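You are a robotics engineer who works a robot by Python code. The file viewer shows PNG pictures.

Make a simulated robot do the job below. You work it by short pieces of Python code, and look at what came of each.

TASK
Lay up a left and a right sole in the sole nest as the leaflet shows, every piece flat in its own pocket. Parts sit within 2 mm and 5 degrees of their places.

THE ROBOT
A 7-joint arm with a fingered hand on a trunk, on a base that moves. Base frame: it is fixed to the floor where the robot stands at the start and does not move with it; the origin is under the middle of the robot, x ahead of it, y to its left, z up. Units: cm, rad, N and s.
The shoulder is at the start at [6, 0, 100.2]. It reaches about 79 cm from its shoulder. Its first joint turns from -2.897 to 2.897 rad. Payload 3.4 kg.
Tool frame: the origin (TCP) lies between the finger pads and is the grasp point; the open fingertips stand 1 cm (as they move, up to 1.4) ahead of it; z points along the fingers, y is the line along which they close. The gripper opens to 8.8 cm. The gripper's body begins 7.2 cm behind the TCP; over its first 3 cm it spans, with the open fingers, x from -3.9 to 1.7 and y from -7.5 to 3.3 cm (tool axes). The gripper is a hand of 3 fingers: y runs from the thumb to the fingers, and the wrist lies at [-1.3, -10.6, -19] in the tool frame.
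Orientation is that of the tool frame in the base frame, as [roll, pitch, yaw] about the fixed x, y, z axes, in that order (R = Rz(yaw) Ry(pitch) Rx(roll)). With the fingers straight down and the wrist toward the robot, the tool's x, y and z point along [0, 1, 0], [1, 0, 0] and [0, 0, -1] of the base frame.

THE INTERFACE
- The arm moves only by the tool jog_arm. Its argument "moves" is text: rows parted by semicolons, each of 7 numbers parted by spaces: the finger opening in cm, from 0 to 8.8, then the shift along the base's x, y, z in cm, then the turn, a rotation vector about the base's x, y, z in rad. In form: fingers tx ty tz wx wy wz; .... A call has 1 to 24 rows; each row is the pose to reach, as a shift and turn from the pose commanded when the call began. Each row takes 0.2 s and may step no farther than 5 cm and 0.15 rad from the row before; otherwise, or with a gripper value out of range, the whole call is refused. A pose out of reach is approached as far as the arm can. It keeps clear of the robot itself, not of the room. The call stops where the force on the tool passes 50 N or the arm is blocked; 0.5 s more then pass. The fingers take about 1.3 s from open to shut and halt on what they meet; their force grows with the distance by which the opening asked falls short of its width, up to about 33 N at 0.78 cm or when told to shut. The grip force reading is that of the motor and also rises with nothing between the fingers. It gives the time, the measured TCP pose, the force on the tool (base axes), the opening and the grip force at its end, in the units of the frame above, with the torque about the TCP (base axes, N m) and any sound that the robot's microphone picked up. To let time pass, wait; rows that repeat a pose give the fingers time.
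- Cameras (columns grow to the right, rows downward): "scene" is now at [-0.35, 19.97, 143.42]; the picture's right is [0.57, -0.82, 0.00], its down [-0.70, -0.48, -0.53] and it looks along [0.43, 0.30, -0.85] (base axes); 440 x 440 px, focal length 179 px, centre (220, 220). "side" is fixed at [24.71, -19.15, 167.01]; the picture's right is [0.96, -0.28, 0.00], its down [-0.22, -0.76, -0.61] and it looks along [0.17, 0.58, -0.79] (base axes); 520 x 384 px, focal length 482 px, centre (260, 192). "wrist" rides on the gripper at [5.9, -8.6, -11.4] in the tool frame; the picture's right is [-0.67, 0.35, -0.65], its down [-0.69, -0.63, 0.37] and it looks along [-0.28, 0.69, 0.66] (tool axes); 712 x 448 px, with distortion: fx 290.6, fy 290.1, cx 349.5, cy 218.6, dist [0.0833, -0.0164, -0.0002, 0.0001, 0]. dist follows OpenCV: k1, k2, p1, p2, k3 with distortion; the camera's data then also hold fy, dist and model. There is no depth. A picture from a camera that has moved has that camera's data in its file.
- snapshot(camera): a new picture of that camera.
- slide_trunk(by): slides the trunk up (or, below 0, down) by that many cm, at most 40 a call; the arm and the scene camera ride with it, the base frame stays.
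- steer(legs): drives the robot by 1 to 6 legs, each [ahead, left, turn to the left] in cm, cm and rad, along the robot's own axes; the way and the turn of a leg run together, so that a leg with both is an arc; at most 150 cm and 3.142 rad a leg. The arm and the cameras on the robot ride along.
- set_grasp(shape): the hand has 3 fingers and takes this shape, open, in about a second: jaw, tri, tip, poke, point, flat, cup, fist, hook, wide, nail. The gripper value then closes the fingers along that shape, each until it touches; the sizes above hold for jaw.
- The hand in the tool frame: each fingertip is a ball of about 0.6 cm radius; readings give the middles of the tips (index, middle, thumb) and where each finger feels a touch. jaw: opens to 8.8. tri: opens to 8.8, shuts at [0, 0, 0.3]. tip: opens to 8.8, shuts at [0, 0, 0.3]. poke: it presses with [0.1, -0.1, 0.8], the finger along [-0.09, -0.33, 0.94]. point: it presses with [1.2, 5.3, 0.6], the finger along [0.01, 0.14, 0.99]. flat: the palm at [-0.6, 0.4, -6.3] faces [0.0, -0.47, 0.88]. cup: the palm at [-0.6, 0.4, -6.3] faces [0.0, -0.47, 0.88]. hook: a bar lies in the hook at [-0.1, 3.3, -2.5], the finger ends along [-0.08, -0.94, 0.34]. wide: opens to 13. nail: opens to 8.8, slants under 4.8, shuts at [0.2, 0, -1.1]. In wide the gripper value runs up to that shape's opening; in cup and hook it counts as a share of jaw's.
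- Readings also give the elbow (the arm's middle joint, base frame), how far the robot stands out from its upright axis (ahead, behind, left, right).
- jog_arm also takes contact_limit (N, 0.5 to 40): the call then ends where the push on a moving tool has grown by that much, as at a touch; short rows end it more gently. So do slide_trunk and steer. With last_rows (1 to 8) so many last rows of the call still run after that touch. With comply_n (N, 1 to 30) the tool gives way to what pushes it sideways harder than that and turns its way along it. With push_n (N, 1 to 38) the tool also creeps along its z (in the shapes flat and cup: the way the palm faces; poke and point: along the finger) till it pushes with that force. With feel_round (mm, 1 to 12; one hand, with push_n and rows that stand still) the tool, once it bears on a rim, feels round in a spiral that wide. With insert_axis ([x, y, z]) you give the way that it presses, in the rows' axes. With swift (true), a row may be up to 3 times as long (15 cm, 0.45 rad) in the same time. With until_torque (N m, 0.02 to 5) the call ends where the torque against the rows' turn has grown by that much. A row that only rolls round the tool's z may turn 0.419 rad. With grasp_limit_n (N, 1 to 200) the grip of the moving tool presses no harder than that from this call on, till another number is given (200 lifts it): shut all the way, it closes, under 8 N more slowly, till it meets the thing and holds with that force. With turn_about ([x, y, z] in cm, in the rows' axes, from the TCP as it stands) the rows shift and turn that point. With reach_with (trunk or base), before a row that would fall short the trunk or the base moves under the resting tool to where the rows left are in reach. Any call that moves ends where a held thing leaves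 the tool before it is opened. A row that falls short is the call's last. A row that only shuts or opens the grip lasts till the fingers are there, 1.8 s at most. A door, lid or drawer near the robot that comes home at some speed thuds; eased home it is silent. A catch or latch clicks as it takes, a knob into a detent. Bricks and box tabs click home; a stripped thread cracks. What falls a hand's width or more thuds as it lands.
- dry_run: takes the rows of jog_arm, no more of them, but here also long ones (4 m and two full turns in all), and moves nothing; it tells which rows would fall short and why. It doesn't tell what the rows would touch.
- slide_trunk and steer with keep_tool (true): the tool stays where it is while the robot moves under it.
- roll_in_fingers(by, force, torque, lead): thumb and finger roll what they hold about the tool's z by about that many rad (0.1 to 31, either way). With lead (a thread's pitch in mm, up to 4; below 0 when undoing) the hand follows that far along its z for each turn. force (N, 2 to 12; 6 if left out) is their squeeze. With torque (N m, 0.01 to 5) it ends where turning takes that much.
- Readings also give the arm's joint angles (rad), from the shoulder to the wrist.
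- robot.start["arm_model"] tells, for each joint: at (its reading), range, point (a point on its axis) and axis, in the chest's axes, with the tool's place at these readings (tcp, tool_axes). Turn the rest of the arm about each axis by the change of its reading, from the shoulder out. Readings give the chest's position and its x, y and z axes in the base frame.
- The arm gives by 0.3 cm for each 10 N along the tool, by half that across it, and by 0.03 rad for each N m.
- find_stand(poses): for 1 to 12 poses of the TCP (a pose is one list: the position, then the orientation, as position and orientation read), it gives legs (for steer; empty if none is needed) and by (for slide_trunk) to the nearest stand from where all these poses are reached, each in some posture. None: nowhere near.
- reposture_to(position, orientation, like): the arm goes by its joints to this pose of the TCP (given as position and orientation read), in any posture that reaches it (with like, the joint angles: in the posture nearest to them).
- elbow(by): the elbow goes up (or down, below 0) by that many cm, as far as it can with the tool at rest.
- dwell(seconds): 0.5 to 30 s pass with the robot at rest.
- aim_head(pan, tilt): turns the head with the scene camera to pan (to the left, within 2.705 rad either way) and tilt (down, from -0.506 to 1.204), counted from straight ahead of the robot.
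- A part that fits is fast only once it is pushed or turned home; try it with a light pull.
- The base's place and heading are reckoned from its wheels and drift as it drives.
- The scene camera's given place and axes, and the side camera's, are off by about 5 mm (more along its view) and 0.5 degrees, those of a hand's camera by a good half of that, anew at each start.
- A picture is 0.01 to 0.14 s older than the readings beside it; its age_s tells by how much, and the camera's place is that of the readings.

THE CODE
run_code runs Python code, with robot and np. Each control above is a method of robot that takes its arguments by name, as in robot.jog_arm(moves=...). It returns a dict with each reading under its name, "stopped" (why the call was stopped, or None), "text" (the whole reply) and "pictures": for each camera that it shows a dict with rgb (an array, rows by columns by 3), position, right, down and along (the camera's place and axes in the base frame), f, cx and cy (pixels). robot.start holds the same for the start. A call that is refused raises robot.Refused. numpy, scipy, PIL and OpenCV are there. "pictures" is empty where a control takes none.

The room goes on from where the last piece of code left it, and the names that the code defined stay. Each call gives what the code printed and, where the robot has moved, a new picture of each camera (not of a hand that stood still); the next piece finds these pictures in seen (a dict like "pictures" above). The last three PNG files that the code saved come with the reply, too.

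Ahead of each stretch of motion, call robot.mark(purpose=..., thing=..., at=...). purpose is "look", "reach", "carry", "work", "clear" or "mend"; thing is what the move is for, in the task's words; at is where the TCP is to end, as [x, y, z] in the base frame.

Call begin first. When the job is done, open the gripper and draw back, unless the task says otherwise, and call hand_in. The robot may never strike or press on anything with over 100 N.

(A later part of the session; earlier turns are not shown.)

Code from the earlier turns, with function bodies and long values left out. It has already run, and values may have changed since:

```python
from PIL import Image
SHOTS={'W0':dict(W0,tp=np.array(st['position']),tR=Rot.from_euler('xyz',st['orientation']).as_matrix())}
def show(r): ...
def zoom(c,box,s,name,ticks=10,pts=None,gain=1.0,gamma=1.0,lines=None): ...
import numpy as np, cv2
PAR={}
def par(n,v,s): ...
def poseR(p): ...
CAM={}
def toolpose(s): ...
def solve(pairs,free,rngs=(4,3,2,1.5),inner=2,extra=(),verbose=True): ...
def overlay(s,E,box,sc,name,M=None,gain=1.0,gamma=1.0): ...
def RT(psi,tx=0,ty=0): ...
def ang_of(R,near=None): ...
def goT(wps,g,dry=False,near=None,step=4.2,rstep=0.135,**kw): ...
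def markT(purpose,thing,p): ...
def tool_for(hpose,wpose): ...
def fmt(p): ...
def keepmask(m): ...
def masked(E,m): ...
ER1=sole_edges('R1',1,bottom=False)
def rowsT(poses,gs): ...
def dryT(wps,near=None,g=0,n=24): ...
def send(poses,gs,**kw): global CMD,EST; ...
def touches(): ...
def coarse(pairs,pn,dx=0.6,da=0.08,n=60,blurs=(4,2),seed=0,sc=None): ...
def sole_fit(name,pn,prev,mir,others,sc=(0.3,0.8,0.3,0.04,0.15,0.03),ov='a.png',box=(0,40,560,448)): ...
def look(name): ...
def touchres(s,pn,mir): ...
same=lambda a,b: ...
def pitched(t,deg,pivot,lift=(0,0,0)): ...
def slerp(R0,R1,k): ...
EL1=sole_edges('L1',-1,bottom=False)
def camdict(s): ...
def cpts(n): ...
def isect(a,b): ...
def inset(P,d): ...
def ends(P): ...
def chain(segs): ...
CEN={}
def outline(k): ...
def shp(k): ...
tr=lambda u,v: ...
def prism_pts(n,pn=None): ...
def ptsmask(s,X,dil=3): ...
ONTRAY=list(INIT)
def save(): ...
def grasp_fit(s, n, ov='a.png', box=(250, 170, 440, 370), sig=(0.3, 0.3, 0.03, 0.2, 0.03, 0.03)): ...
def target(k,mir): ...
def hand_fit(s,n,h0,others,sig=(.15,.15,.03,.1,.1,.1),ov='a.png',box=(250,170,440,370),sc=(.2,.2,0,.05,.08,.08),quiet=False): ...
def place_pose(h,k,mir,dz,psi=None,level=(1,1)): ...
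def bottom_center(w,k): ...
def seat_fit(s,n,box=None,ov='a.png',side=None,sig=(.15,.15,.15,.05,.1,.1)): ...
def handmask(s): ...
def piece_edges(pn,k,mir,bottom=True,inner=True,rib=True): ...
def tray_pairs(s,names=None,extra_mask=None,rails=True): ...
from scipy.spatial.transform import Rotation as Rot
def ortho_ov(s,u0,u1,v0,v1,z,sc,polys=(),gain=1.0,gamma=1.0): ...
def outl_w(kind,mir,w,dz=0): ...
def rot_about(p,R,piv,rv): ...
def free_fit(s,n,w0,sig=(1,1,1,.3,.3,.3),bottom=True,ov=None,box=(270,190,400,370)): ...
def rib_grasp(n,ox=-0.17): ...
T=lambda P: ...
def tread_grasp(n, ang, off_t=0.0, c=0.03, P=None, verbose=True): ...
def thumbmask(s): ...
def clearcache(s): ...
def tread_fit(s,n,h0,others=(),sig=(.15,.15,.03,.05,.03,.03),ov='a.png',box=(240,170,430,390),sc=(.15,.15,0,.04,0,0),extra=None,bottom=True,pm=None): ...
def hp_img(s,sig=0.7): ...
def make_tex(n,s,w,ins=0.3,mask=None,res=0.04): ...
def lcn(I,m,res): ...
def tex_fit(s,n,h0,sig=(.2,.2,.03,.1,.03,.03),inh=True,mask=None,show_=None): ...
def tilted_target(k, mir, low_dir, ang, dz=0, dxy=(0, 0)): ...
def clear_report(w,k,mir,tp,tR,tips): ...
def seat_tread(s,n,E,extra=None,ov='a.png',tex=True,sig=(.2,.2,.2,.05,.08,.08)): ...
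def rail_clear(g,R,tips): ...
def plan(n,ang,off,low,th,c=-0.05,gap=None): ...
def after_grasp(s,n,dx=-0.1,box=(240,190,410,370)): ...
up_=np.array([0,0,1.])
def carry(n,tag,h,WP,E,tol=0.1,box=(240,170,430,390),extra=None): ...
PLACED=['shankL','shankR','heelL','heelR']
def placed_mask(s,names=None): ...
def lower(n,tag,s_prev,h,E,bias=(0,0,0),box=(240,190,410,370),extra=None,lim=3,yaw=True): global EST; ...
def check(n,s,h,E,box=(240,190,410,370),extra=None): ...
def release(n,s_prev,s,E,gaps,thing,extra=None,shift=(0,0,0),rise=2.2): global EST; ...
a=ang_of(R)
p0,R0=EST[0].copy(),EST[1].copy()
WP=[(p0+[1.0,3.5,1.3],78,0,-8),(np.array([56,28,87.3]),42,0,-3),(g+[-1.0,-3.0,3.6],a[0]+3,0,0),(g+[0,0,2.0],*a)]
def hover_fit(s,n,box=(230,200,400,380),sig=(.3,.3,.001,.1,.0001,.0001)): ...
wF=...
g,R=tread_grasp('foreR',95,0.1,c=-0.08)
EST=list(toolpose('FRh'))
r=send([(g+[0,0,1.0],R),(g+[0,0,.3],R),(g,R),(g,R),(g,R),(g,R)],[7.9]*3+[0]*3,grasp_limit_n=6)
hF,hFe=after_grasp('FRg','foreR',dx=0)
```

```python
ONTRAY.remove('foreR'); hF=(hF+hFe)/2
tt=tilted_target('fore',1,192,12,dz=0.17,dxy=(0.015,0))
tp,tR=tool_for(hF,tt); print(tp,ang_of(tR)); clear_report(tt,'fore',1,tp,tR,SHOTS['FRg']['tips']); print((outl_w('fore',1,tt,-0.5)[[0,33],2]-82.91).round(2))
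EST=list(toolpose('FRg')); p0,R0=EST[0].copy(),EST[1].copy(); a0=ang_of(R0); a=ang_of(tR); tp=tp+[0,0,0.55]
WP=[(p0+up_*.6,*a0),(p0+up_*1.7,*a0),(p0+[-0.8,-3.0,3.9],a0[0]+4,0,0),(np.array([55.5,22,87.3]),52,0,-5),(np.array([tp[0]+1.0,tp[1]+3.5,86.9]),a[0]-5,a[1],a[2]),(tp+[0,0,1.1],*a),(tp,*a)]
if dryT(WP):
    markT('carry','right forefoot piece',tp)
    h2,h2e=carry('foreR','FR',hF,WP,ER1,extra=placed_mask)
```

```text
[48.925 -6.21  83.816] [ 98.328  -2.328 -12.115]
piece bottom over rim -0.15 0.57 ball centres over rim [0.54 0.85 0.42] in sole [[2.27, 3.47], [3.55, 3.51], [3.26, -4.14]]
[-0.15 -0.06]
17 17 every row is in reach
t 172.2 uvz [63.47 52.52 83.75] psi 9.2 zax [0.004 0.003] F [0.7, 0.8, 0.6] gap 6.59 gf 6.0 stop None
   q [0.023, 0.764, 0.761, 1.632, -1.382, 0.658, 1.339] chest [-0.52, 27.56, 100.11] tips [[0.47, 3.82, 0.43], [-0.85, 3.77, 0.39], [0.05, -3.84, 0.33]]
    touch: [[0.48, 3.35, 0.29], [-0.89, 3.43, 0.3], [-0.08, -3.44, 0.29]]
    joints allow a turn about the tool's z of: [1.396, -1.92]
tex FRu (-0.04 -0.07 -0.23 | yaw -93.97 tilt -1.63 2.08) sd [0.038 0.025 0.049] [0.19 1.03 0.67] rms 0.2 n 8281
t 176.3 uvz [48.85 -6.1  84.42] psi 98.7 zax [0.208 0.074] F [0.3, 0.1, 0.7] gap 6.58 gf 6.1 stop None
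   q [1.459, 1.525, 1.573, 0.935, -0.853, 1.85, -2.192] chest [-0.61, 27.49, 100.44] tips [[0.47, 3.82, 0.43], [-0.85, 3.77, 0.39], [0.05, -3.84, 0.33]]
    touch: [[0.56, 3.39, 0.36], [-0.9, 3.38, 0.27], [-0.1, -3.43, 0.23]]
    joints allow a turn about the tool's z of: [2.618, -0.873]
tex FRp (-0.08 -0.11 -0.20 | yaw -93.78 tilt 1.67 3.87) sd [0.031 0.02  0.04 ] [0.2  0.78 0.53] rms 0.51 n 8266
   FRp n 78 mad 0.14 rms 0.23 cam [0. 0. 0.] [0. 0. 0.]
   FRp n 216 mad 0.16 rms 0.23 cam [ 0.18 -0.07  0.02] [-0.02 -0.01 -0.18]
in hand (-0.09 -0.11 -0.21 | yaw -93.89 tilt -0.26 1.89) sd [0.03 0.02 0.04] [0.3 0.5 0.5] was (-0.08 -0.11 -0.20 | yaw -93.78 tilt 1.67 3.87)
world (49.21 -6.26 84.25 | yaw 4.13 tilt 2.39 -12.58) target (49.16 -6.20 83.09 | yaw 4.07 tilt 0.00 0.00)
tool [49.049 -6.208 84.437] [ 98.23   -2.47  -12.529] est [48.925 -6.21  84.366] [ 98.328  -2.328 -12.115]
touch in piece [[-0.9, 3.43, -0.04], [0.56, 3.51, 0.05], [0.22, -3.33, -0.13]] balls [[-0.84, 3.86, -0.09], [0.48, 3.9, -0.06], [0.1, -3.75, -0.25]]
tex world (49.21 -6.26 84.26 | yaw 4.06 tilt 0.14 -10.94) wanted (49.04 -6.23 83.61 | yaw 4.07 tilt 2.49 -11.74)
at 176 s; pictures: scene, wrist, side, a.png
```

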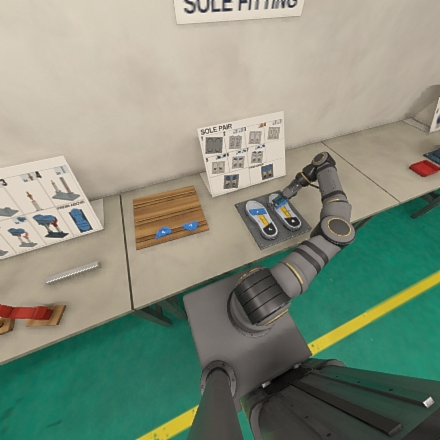

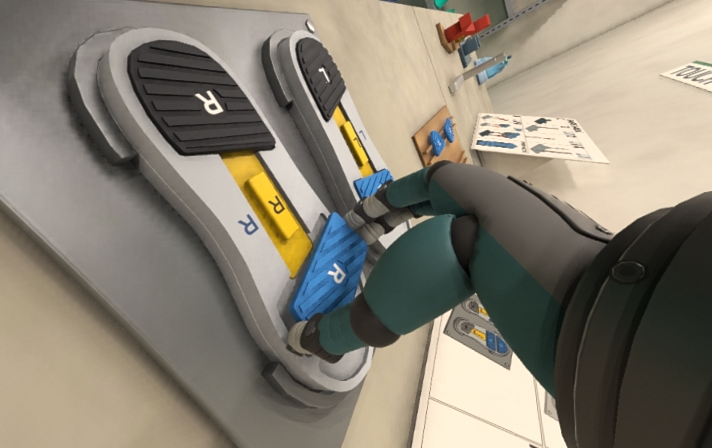

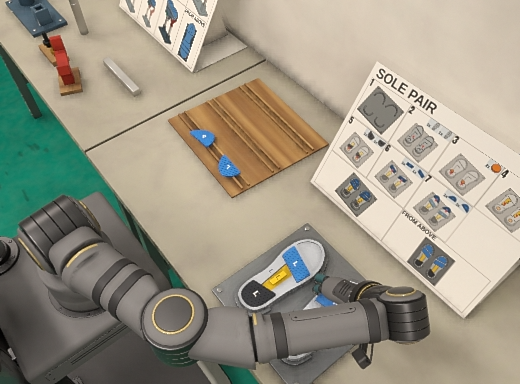

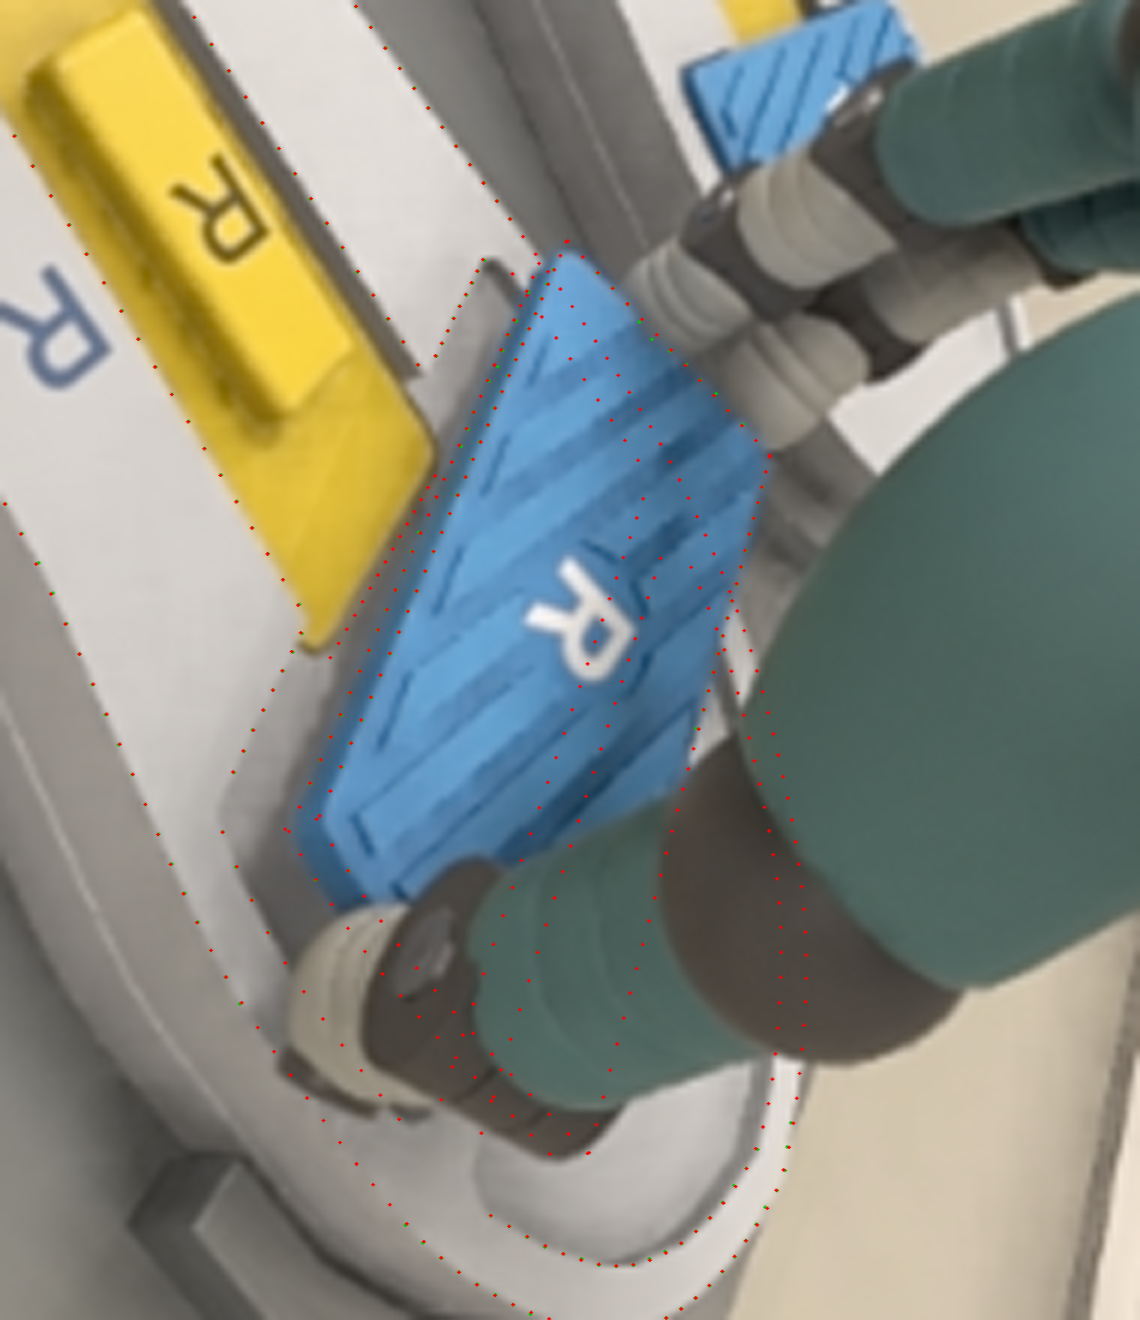

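```python
markT('carry','right forefoot piece',tool_for(h2e,tt)[0])
h3,h3e=lower('foreR','FRq','FRp',h2e,ER1,extra=placed_mask)
```

```text
d [-0.179  0.031 -0.647] yaw -0.06
t 177.3 uvz [48.7  -6.1  83.85] psi 98.8 zax [0.204 0.067] F [-1.0, 0.5, 0.5] gap 6.58 gf 6.4 stop None
   q [1.47, 1.531, 1.562, 0.951, -0.862, 1.836, -2.197] chest [-0.62, 27.49, 100.44] tips [[0.47, 3.82, 0.43], [-0.85, 3.77, 0.39], [0.05, -3.84, 0.33]]
    touch: [[0.51, 3.41, 0.22], [-0.89, 3.45, 0.38], [-0.11, -3.48, 0.3]]
    joints allow a turn about the tool's z of: [2.618, -0.873]
tex FRq (-0.10 -0.11 -0.17 | yaw -93.65 tilt 2.07 3.37) sd [0.031 0.021 0.04 ] [0.2  0.75 0.51] rms 0.53 n 8139
   FRq n 77 mad 0.17 rms 0.22 cam [0. 0. 0.] [0. 0. 0.]
   FRq n 183 mad 0.14 rms 0.17 cam [ 0.16 -0.04  0.03] [-0.05 -0.02 -0.22]
in hand (-0.11 -0.10 -0.18 | yaw -93.62 tilt -0.36 2.03) sd [0.04 0.02 0.04] [0.3 0.5 0.5] was (-0.10 -0.11 -0.17 | yaw -93.65 tilt 2.07 3.37)
world (48.99 -6.38 83.67 | yaw 4.46 tilt 1.75 -12.48) target (49.16 -6.20 83.09 | yaw 4.07 tilt 0.00 0.00)
tool [48.838 -6.295 83.821] [ 98.307  -1.982 -12.246] est [48.87  -6.177 83.79 ] [ 98.23   -2.47  -12.529]
touch in piece [[-0.83, 3.48, 0.09], [0.56, 3.61, -0.08], [0.22, -3.35, -0.24]] balls [[-0.82, 3.9, -0.11], [0.5, 3.93, -0.08], [0.09, -3.72, -0.28]]
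tex world (48.99 -6.37 83.67 | yaw 4.34 tilt 0.09 -10.26) wanted (49.04 -6.23 83.61 | yaw 4.07 tilt 2.49 -11.74)
piece bottom over rim -0.17 0.71 ball centres over rim [0.52 0.84 0.45] in sole [[2.18, 3.39], [3.46, 3.43], [3.16, -4.22]]
at 177 s; pictures: scene, wrist, side, a.png
```

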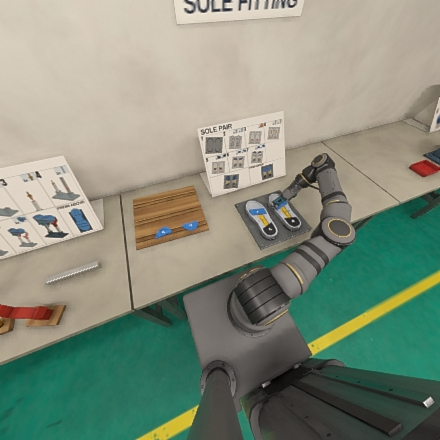

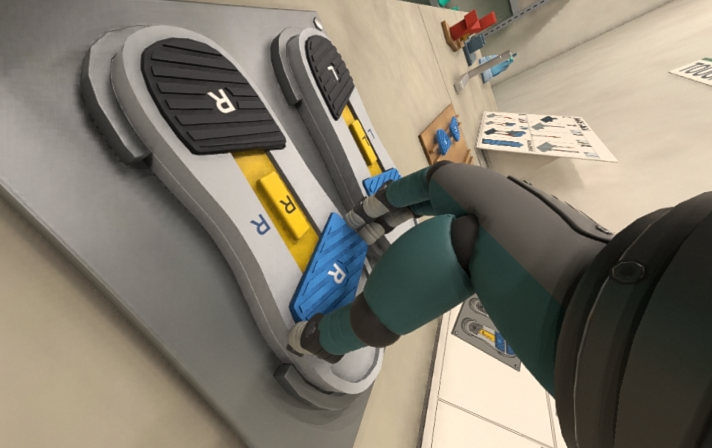

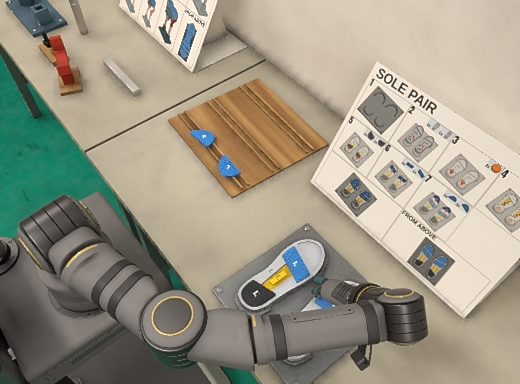

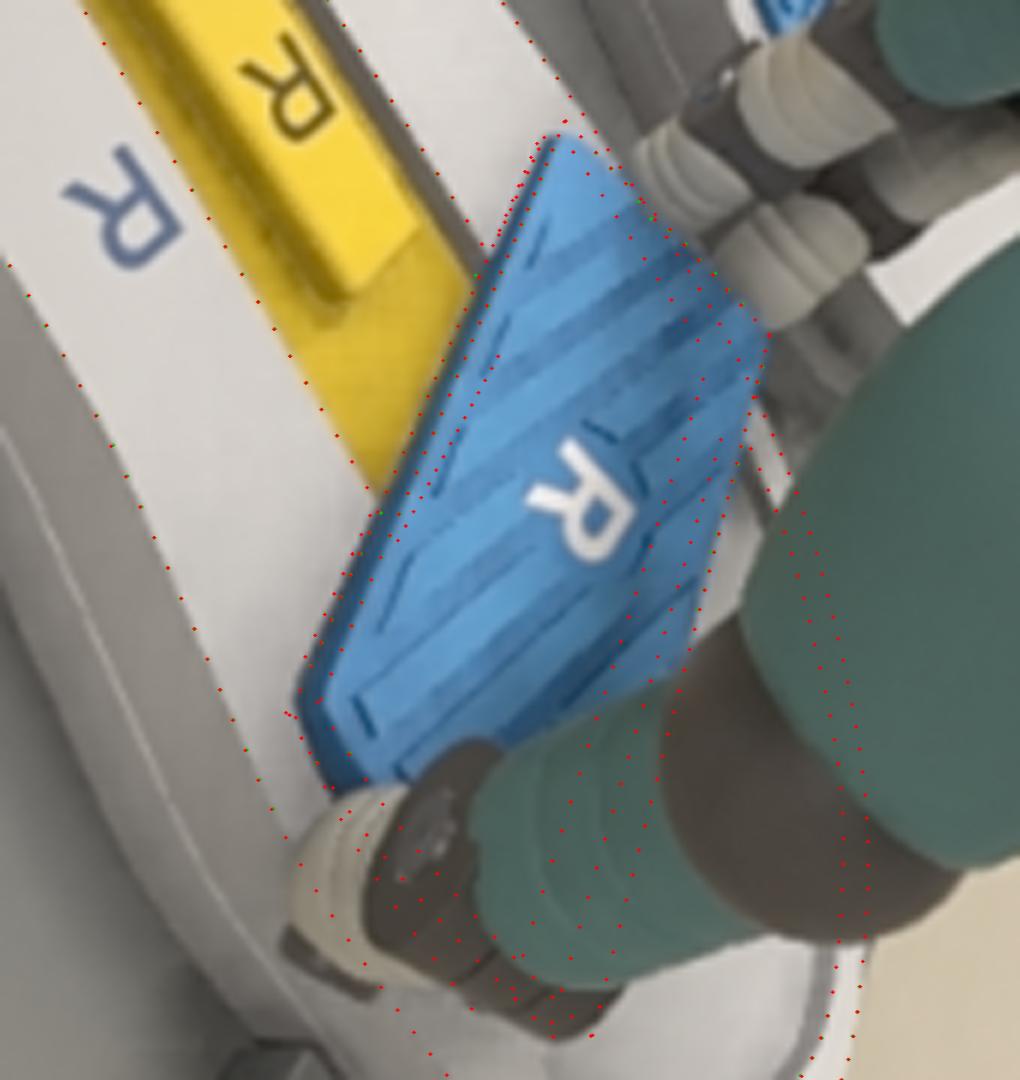

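```python
EST=list(toolpose('FRq')); p0,R0=EST[0].copy(),EST[1].copy()
poses=[(p0+[0.04,0.12,0.01],R0),(p0+[0.04,0.12,-0.08],R0)]
markT('carry','right forefoot piece',poses[-1][0])
r=send(poses,0,contact_limit=3); show(r)
h4,h4e=check('foreR','FRr',h3e,ER1,extra=placed_mask)
```

```text
t 178.1 uvz [48.82 -5.98 83.74] psi 98.7 zax [0.204 0.064] F [-0.5, 0.3, 1.3] gap 6.59 gf 5.9 stop None
   q [1.473, 1.541, 1.578, 0.96, -0.878, 1.838, -2.189] chest [-0.63, 27.5, 100.44] tips [[0.47, 3.82, 0.43], [-0.85, 3.77, 0.39], [0.05, -3.84, 0.33]]
    touch: [[0.49, 3.41, 0.46], [-0.89, 3.35, 0.3], [-0.04, -3.46, 0.41]]
    joints allow a turn about the tool's z of: [2.618, -0.873]
tex FRr (-0.12 -0.11 -0.15 | yaw -93.47 tilt 2.23 3.10) sd [0.031 0.021 0.04 ] [0.2  0.72 0.5 ] rms 0.53 n 8107
   FRr n 77 mad 0.14 rms 0.23 cam [0. 0. 0.] [0. 0. 0.]
   FRr n 201 mad 0.14 rms 0.15 cam [ 0.11 -0.18 -0.01] [-0.03  0.03 -0.23]
in hand (-0.13 -0.11 -0.16 | yaw -93.50 tilt -0.10 2.09) sd [0.04 0.02 0.04] [0.4 0.5 0.5] was (-0.12 -0.11 -0.15 | yaw -93.47 tilt 2.23 3.10)
world (49.00 -6.31 83.61 | yaw 4.57 tilt 1.54 -12.22) target (49.16 -6.20 83.09 | yaw 4.07 tilt 0.00 0.00)
tool [48.837 -6.203 83.749] [ 98.3    -1.867 -12.217] est [48.878 -6.175 83.741] [ 98.307  -1.982 -12.246]
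touch in piece [[-0.81, 3.5, -0.17], [0.57, 3.52, -0.01], [0.13, -3.32, -0.37]] balls [[-0.82, 3.91, -0.12], [0.5, 3.94, -0.09], [0.07, -3.7, -0.3]]
tex world (48.99 -6.30 83.62 | yaw 4.54 tilt 0.21 -10.05) wanted (49.04 -6.23 83.61 | yaw 4.07 tilt 2.49 -11.74)
piece bottom over rim -0.22 0.65 ball centres over rim [0.44 0.76 0.38] in sole [[2.18, 3.48], [3.47, 3.52], [3.16, -4.13]]
at 178 s; pictures: scene, wrist, side, a.png
```

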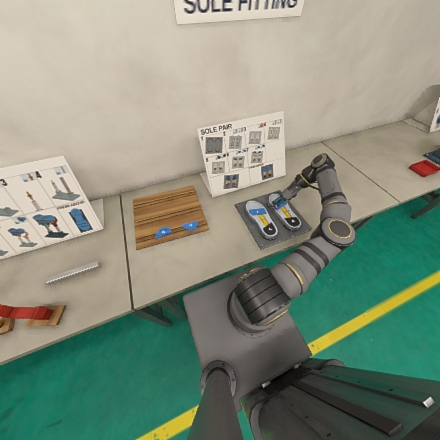

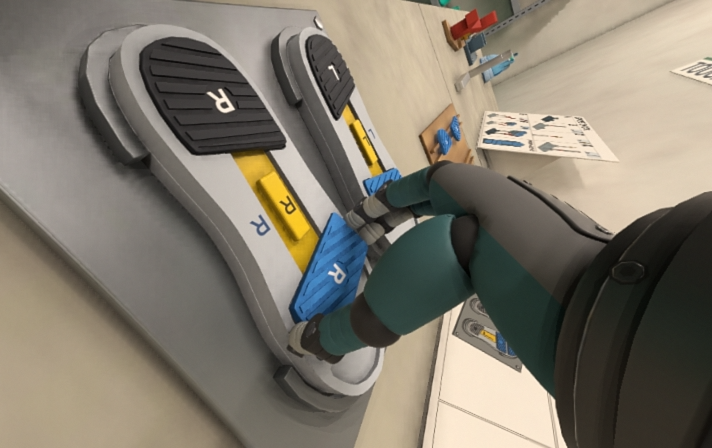

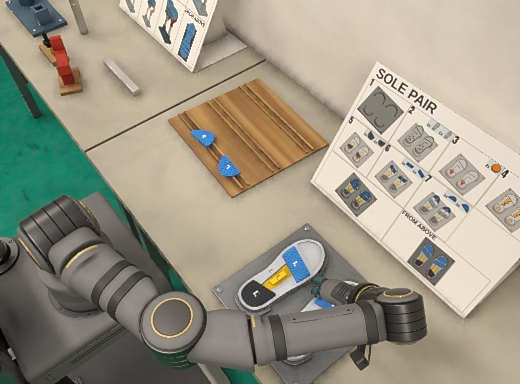

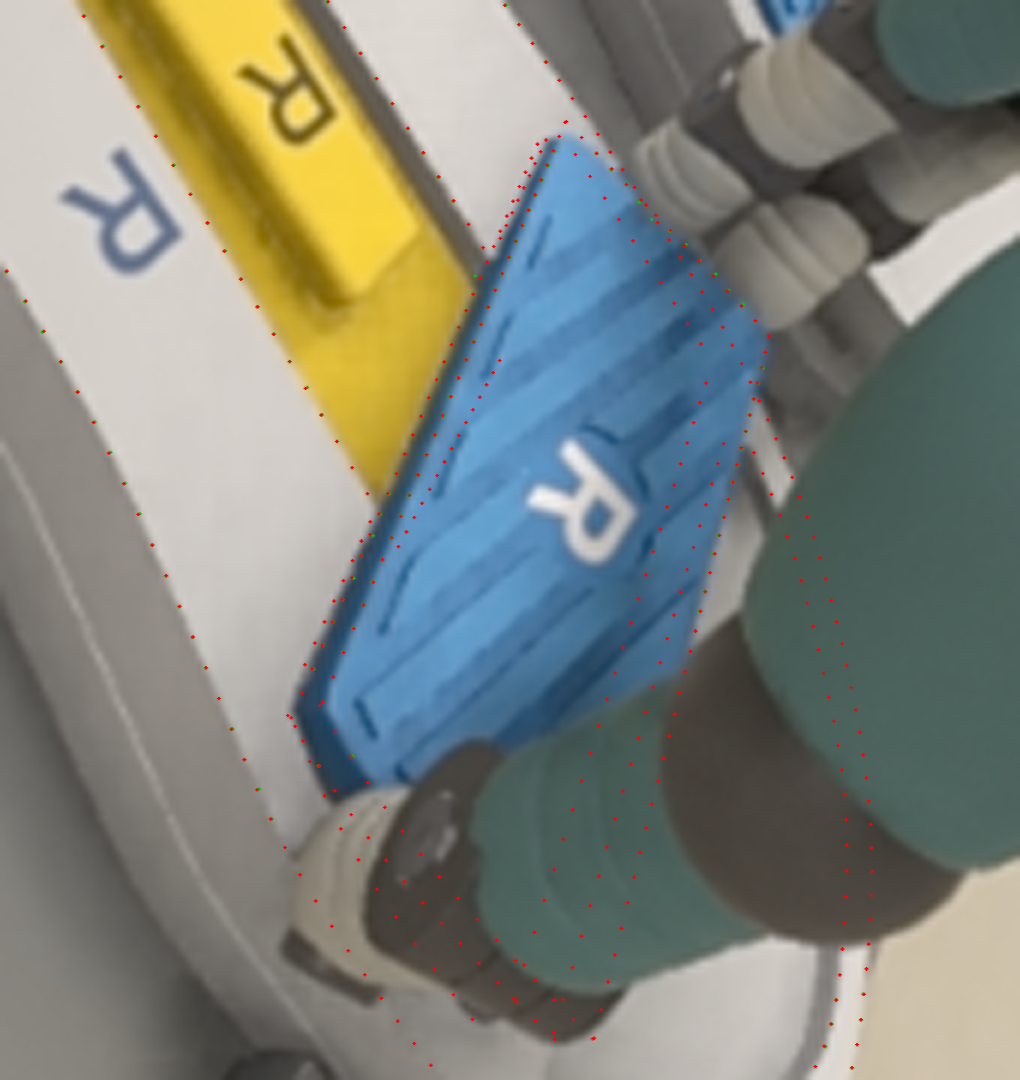

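```python
w=release('foreR','FRr','FRv',ER1,[7.5,7.5,7.7,7.9],'right forefoot piece',extra=placed_mask,shift=np.array([0.01,0.04,0]))
```

```text
t 180.4 uvz [48.77 -6.06 85.79] psi 98.6 zax [0.204 0.065] F [-0.2, -0.5, 0.9] gap 7.99 gf 0.1 stop None
   q [1.466, 1.503, 1.592, 0.949, -0.848, 1.866, -2.168] chest [-0.62, 27.5, 100.44] tips [[0.49, 4.59, 0.38], [-0.87, 4.51, 0.37], [0.01, -4.53, 0.15]]
    joints allow a turn about the tool's z of: [2.618, -0.873]
   FRv n 177 mad 0.15 rms 0.15 cam [ 0.14 -0.06  0.08] [-0.06  0.01 -0.13]
tex FRv (49.17 -6.29 83.41 | yaw 4.92 tilt -1.44 -4.48) sd [0.03  0.044 0.052] [0.25 0.52 0.7 ] rms 0.44 n 9714
  tex off target (0.01 -0.08 0.33 | yaw 0.85 tilt -1.44 -4.48)
   FRv n 65 mad 0.07 rms 0.08 cam [ 0.14 -0.06  0.08] [-0.06  0.01 -0.13]
  edges off target (0.08 0.07 0.13 | yaw 1.62 tilt 1.04 -5.24) [0.04 0.06 0.08] [0.4 0.6 0.4]
at 180 s; pictures: scene, wrist, side, a.png
```

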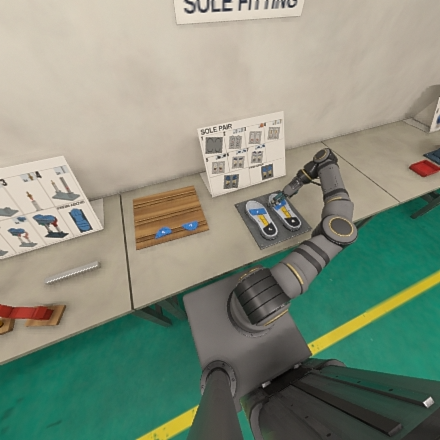

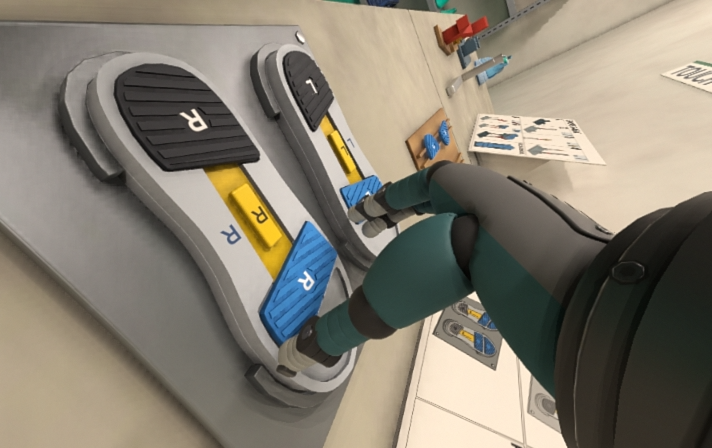

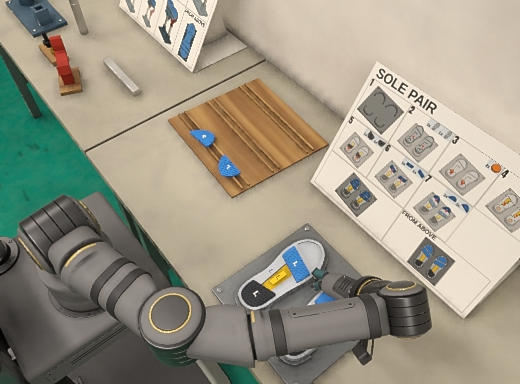

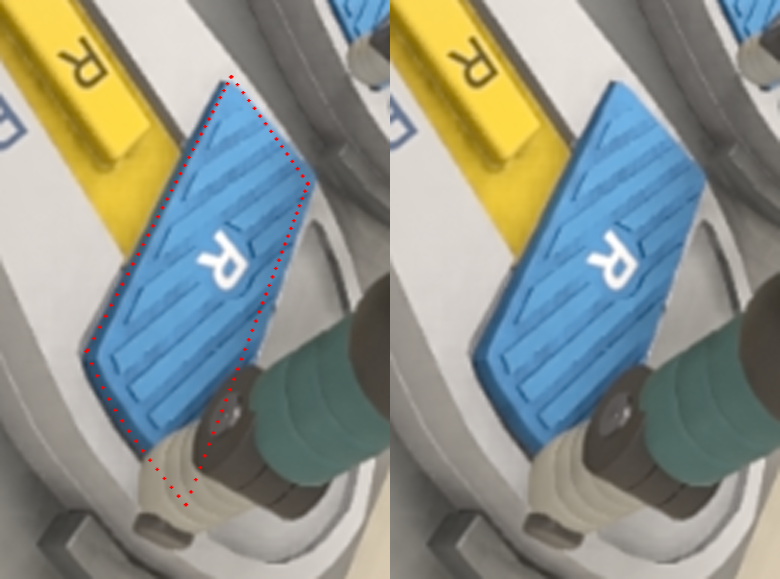

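```python
s='FRv'
t=target('fore',1); best=[]
for pit,rol,dz in [(-5,1,0.15),(-5.3,0.9,0.15)]:
    w0=t.copy(); w0[2]+=dz; w0[4]=np.radians(rol); w0[5]=np.radians(pit); w0[3]+=0.02
    par('foreR_s',w0,[.3,.3,.02,.05,.015,.015]); Ep=piece_edges('foreR_s','fore',1,bottom=False)
    M,sd=solve([(s,e) for e in Ep],['foreR_s'],rngs=(3,2,1.5)); w=PAR['foreR_s'].copy(); print(fmt(w-t),sd['foreR_s'][:3])
wFR=w
Ob=outl_w('fore',1,w,-0.5); S=PAR['R1']; Os=(Ob-S[:3])@poseR(S); o=np.vstack([a for a,b in outline('fore')])+CEN['fore']; idx=np.cumsum([0]+[len(a) for a,b in outline('fore')])[:-1]
print('corner shifts',(Os[idx,:2]-o[idx]).round(2).tolist(),'z',(Ob[idx,2]-82.91).round(2),o[idx].round(1).tolist())
a=overlay(s,Ep+[e for e in ER1 if ':f' in e.name],(250,210,350,360),8,None,M,gamma=0.8); b=zoom(CAM[s],(250,210,350,360),8,None,ticks=0,gamma=0.8); Image.fromarray(np.hstack([a,b])).save('a.png')
```

```text
FRv n 65 mad 0.06 rms 0.08 cam [ 0.14 -0.06  0.08] [-0.06  0.01 -0.13]
(0.06 0.06 0.15 | yaw 1.56 tilt 0.88 -5.18) [0.012 0.017 0.019]
   FRv n 65 mad 0.07 rms 0.08 cam [ 0.14 -0.06  0.08] [-0.06  0.01 -0.13]
(0.06 0.06 0.15 | yaw 1.56 tilt 0.88 -5.20) [0.012 0.017 0.019]
corner shifts [[0.03, -0.0], [0.2, 0.03], [0.2, 0.12], [0.01, 0.08]] z [-0.36 -0.29  0.01 -0.06] [[0.9, 3.0], [2.1, -3.4], [5.4, -3.8], [4.1, 3.1]]
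at 180 s; pictures: a.png
```

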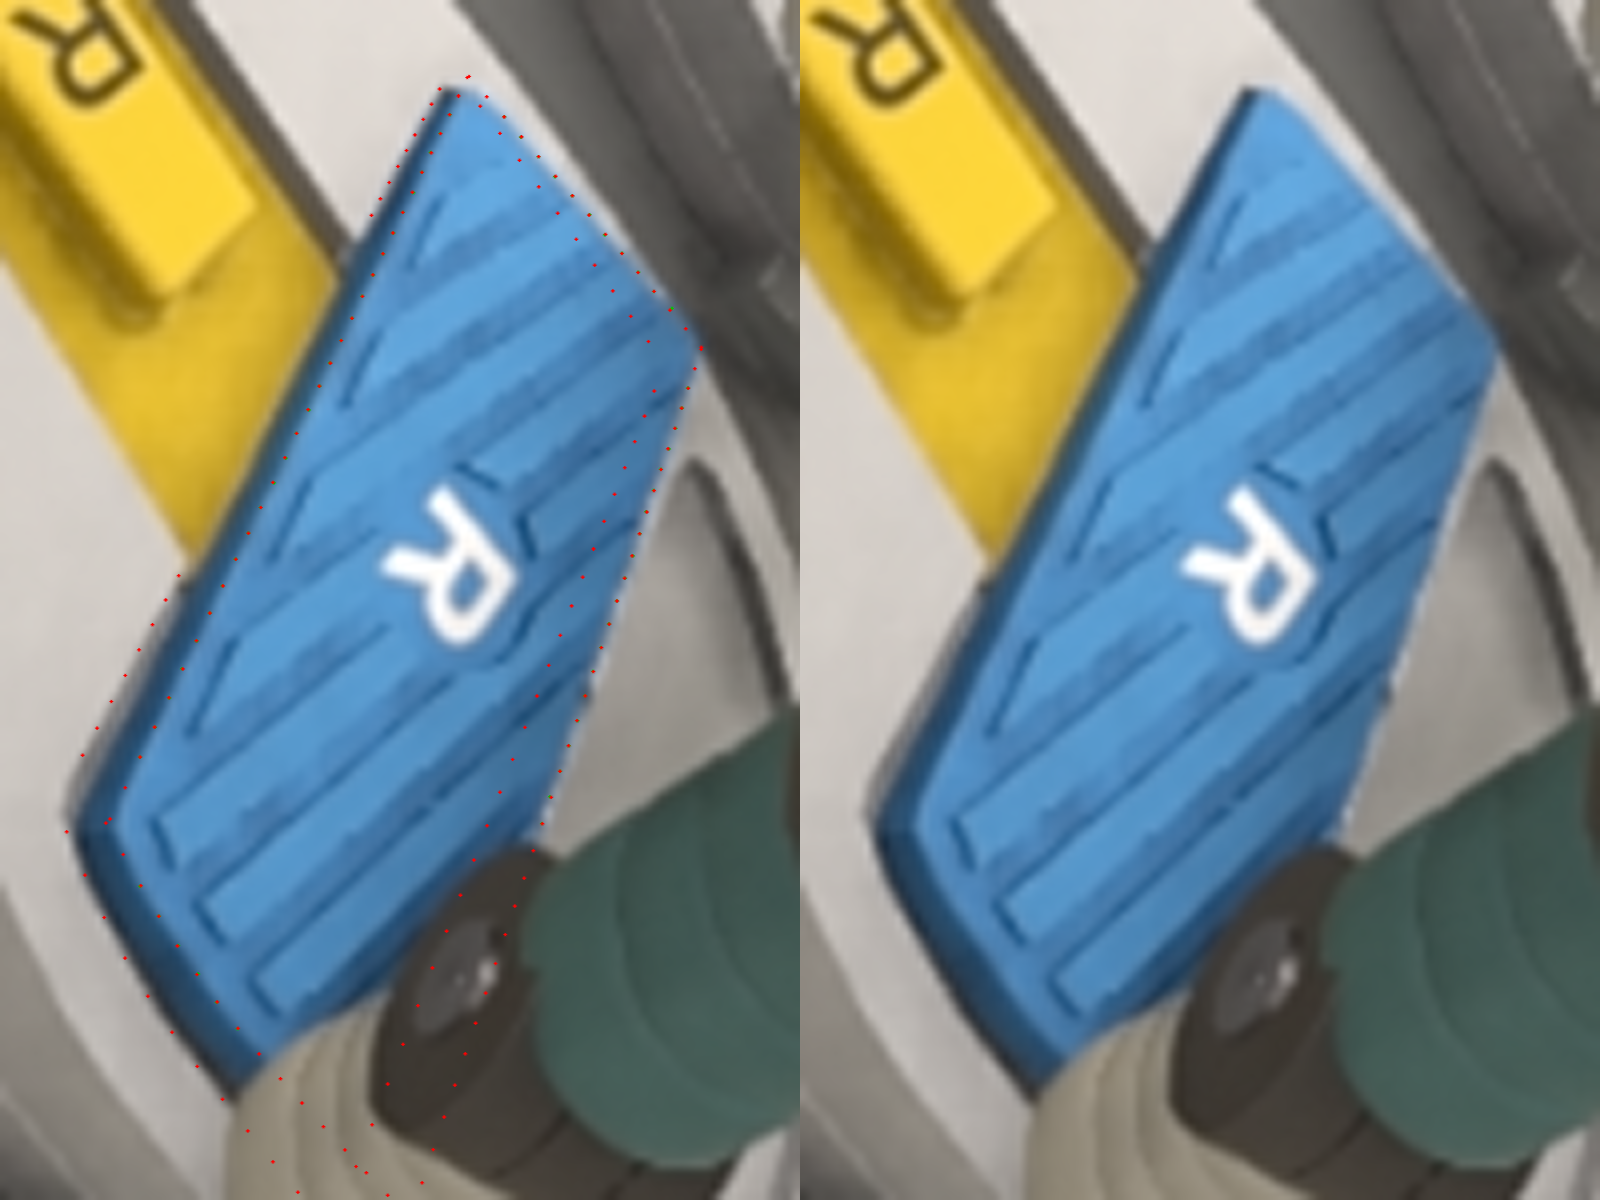

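```python
S=PAR['R1']; SR=poseR(S); psi=np.degrees(S[3])+10.6
nf=np.array([np.cos(np.radians(psi)),np.sin(np.radians(psi)),0]); lf=np.array([-nf[1],nf[0],0])
Rk=Rot.from_rotvec(lf*np.radians(7)).as_matrix()@RT(psi)
tipsJ=np.array([[.5,3.1,.34],[-.92,3.1,.34],[0,-3.15,.25]])
yc=-1.9; xe=4.1+(3.1-yc)*(1.3/6.9); edge=S[:3]+SR@np.array([xe,yc,0]); edge[2]=82.91
def rake_pose(d,hgt): return edge+nf*d+[0,0,hgt]-Rk@tipsJ[:2].mean(0)
k0=rake_pose(1.0,0.68); B=tipsJ@Rk.T+k0; print(k0,ang_of(Rk),((B-S[:3])@SR).round(2),(B[:,2]-82.91).round(2))
EST=list(toolpose('FRv')); p0,R0=EST[0].copy(),EST[1].copy(); a=ang_of(Rk)
WP=[(np.array([48.8,-7.2,86.2]),60,0,-4),(k0+[0,0,2.0],a[0]+3,a[1],a[2]),(k0+[0,0,0.9],*a)]
if dryT(WP):
    markT('mend','right forefoot piece',k0)
    r=goT(WP,lambda i,n:max(5.0,7.9-0.6*(i+1)))
    look('FRm'); CAM['FRm']['mask']=handmask('FRm')|thumbmask('FRm'); PAR['foreR_s'][:]=wFR
    solve([('FRm',e) for e in masked(ER1,placed_mask('FRm')|ptsmask('FRm',prism_pts('foreR','foreR_s'),4))],['cam_FRm'],rngs=(5,3,2,1.5))
    print(toolpose('FRm')[0],ang_of(toolpose('FRm')[1]),'est',EST[0])
    w=free_fit('FRm','foreR',wFR,sig=(.2,.2,.02,.05,.015,.015),bottom=False,ov='a.png',box=(240,190,400,370)); print(fmt(wFR))
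```

```text
[49.115 -7.939 84.305] [14.666  7.    -0.   ] [[ 5.89 -1.02  0.68]
 [ 6.16 -2.41  0.68]
 [-0.1  -2.65  1.53]] [0.68 0.68 1.53]
13 13 every row is in reach
t 183.5 uvz [48.95 -7.79 85.25] psi 14.9 zax [-0.117 -0.026] F [0.6, 0.1, -0.1] gap 5.12 gf 0.2 stop None
   q [1.84, 1.232, 1.433, 1.574, -0.908, 1.009, -0.67] chest [-0.64, 27.35, 100.08] tips [[0.53, 3.09, 0.29], [-0.93, 3.06, 0.31], [0.0, -3.22, 0.36]]
    joints allow a turn about the tool's z of: [3.491, -1.222]
   FRm n 163 mad 0.10 rms 0.11 cam [ 0.09 -0.04  0.02] [ 0.07 -0.08 -0.11]
[49.087 -7.864 85.293] [14.721  6.772  0.314] est [49.115 -7.939 85.205]
   FRm n 54 mad 0.08 rms 0.10 cam [ 0.09 -0.04  0.02] [ 0.07 -0.08 -0.11]
FRm (49.21 -6.14 83.24 | yaw 5.75 tilt 1.11 -4.85) sd [0.02 0.02 0.02] [0.3 0.6 0.5]
(49.22 -6.15 83.24 | yaw 5.63 tilt 0.88 -5.20)
at 184 s; pictures: scene, wrist, side, a.png
```

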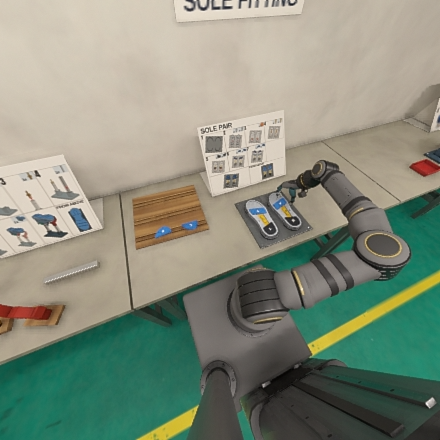

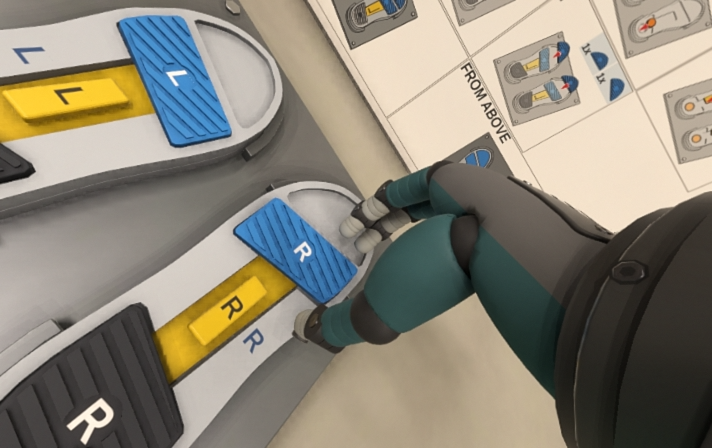

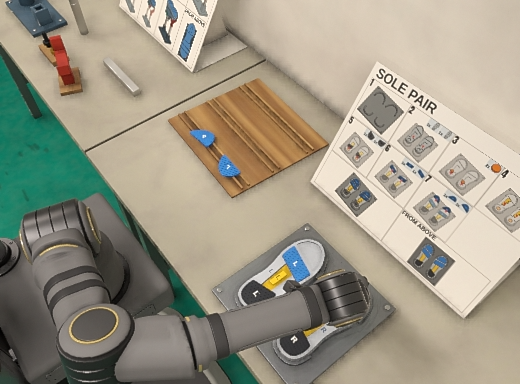

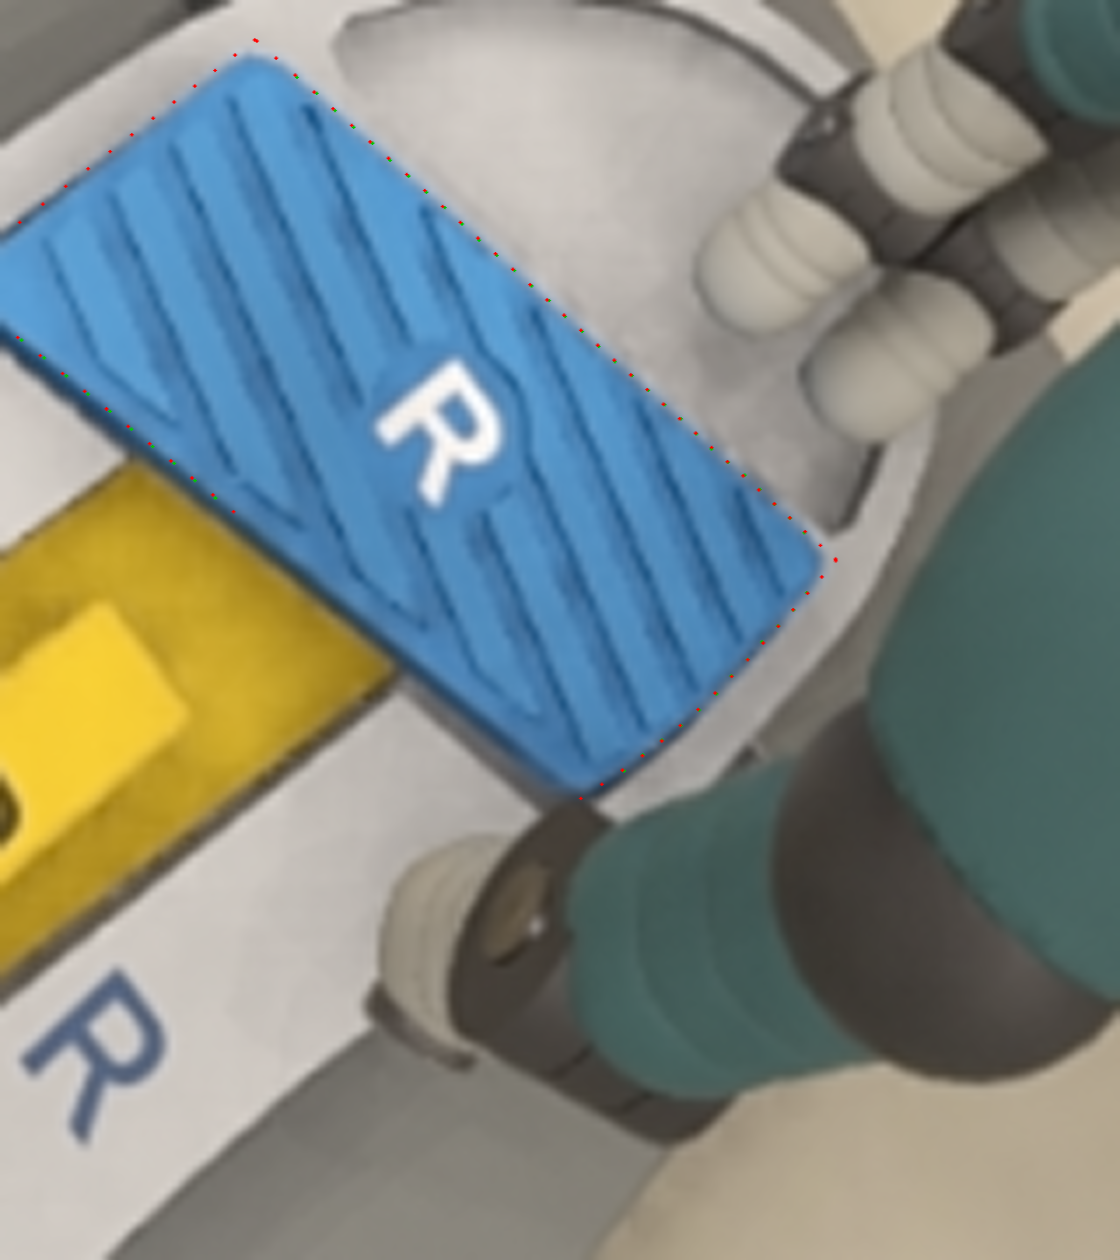

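```python
EST=list(toolpose('FRm')); R0=EST[1].copy(); tipsJ=np.array([[.53,3.09,.32],[-.93,3.06,.32],[0,-3.2,.27]]); Rk=R0
poses=[(rake_pose(0.95,0.95),R0),(rake_pose(0.9,0.66),R0),(rake_pose(0.6,0.66),R0),(rake_pose(0.33,0.66),R0)]
markT('mend','right forefoot piece',poses[-1][0])
r=send(poses,5.0,contact_limit=3); show(r)
look('FRn'); CAM['FRn']['mask']=handmask('FRn')|thumbmask('FRn')
w=seat_tread('FRn','foreR',ER1,extra=placed_mask('FRn'),tex=False); tp,tR=toolpose('FRn'); B=SHOTS['FRn']['tips']@tR.T+tp; print('d',((B-edge)@nf).round(2),'h',(B[:,2]-82.91).round(2))
```

```text
t 185.4 uvz [48.55 -8.02 84.22] psi 15.0 zax [-0.119 -0.028] F [0.1, -0.1, 0.4] gap 5.15 gf 0.0 stop None
   q [1.857, 1.265, 1.429, 1.587, -0.937, 1.002, -0.677] chest [-0.64, 27.35, 100.13] tips [[0.53, 3.09, 0.29], [-0.93, 3.06, 0.31], [0.0, -3.22, 0.36]]
    touch: [-, [-0.66, 2.99, 0.97], -]
    joints allow a turn about the tool's z of: [3.491, -1.222]
   FRn n 160 mad 0.12 rms 0.13 cam [ 0.06 -0.03 -0.  ] [ 0.12 -0.12 -0.17]
   FRn n 70 mad 0.11 rms 0.10 cam [ 0.06 -0.03 -0.  ] [ 0.12 -0.12 -0.17]
  edges off target (-0.04 -0.01 -0.06 | yaw -0.60 tilt 0.06 0.38) [0.02 0.   0.03] [0.3 0.4 0.4]
d [ 0.39  0.36 -5.88] h [0.65 0.62 1.32]
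at 185 s; pictures: scene, wrist, side, a.png
```

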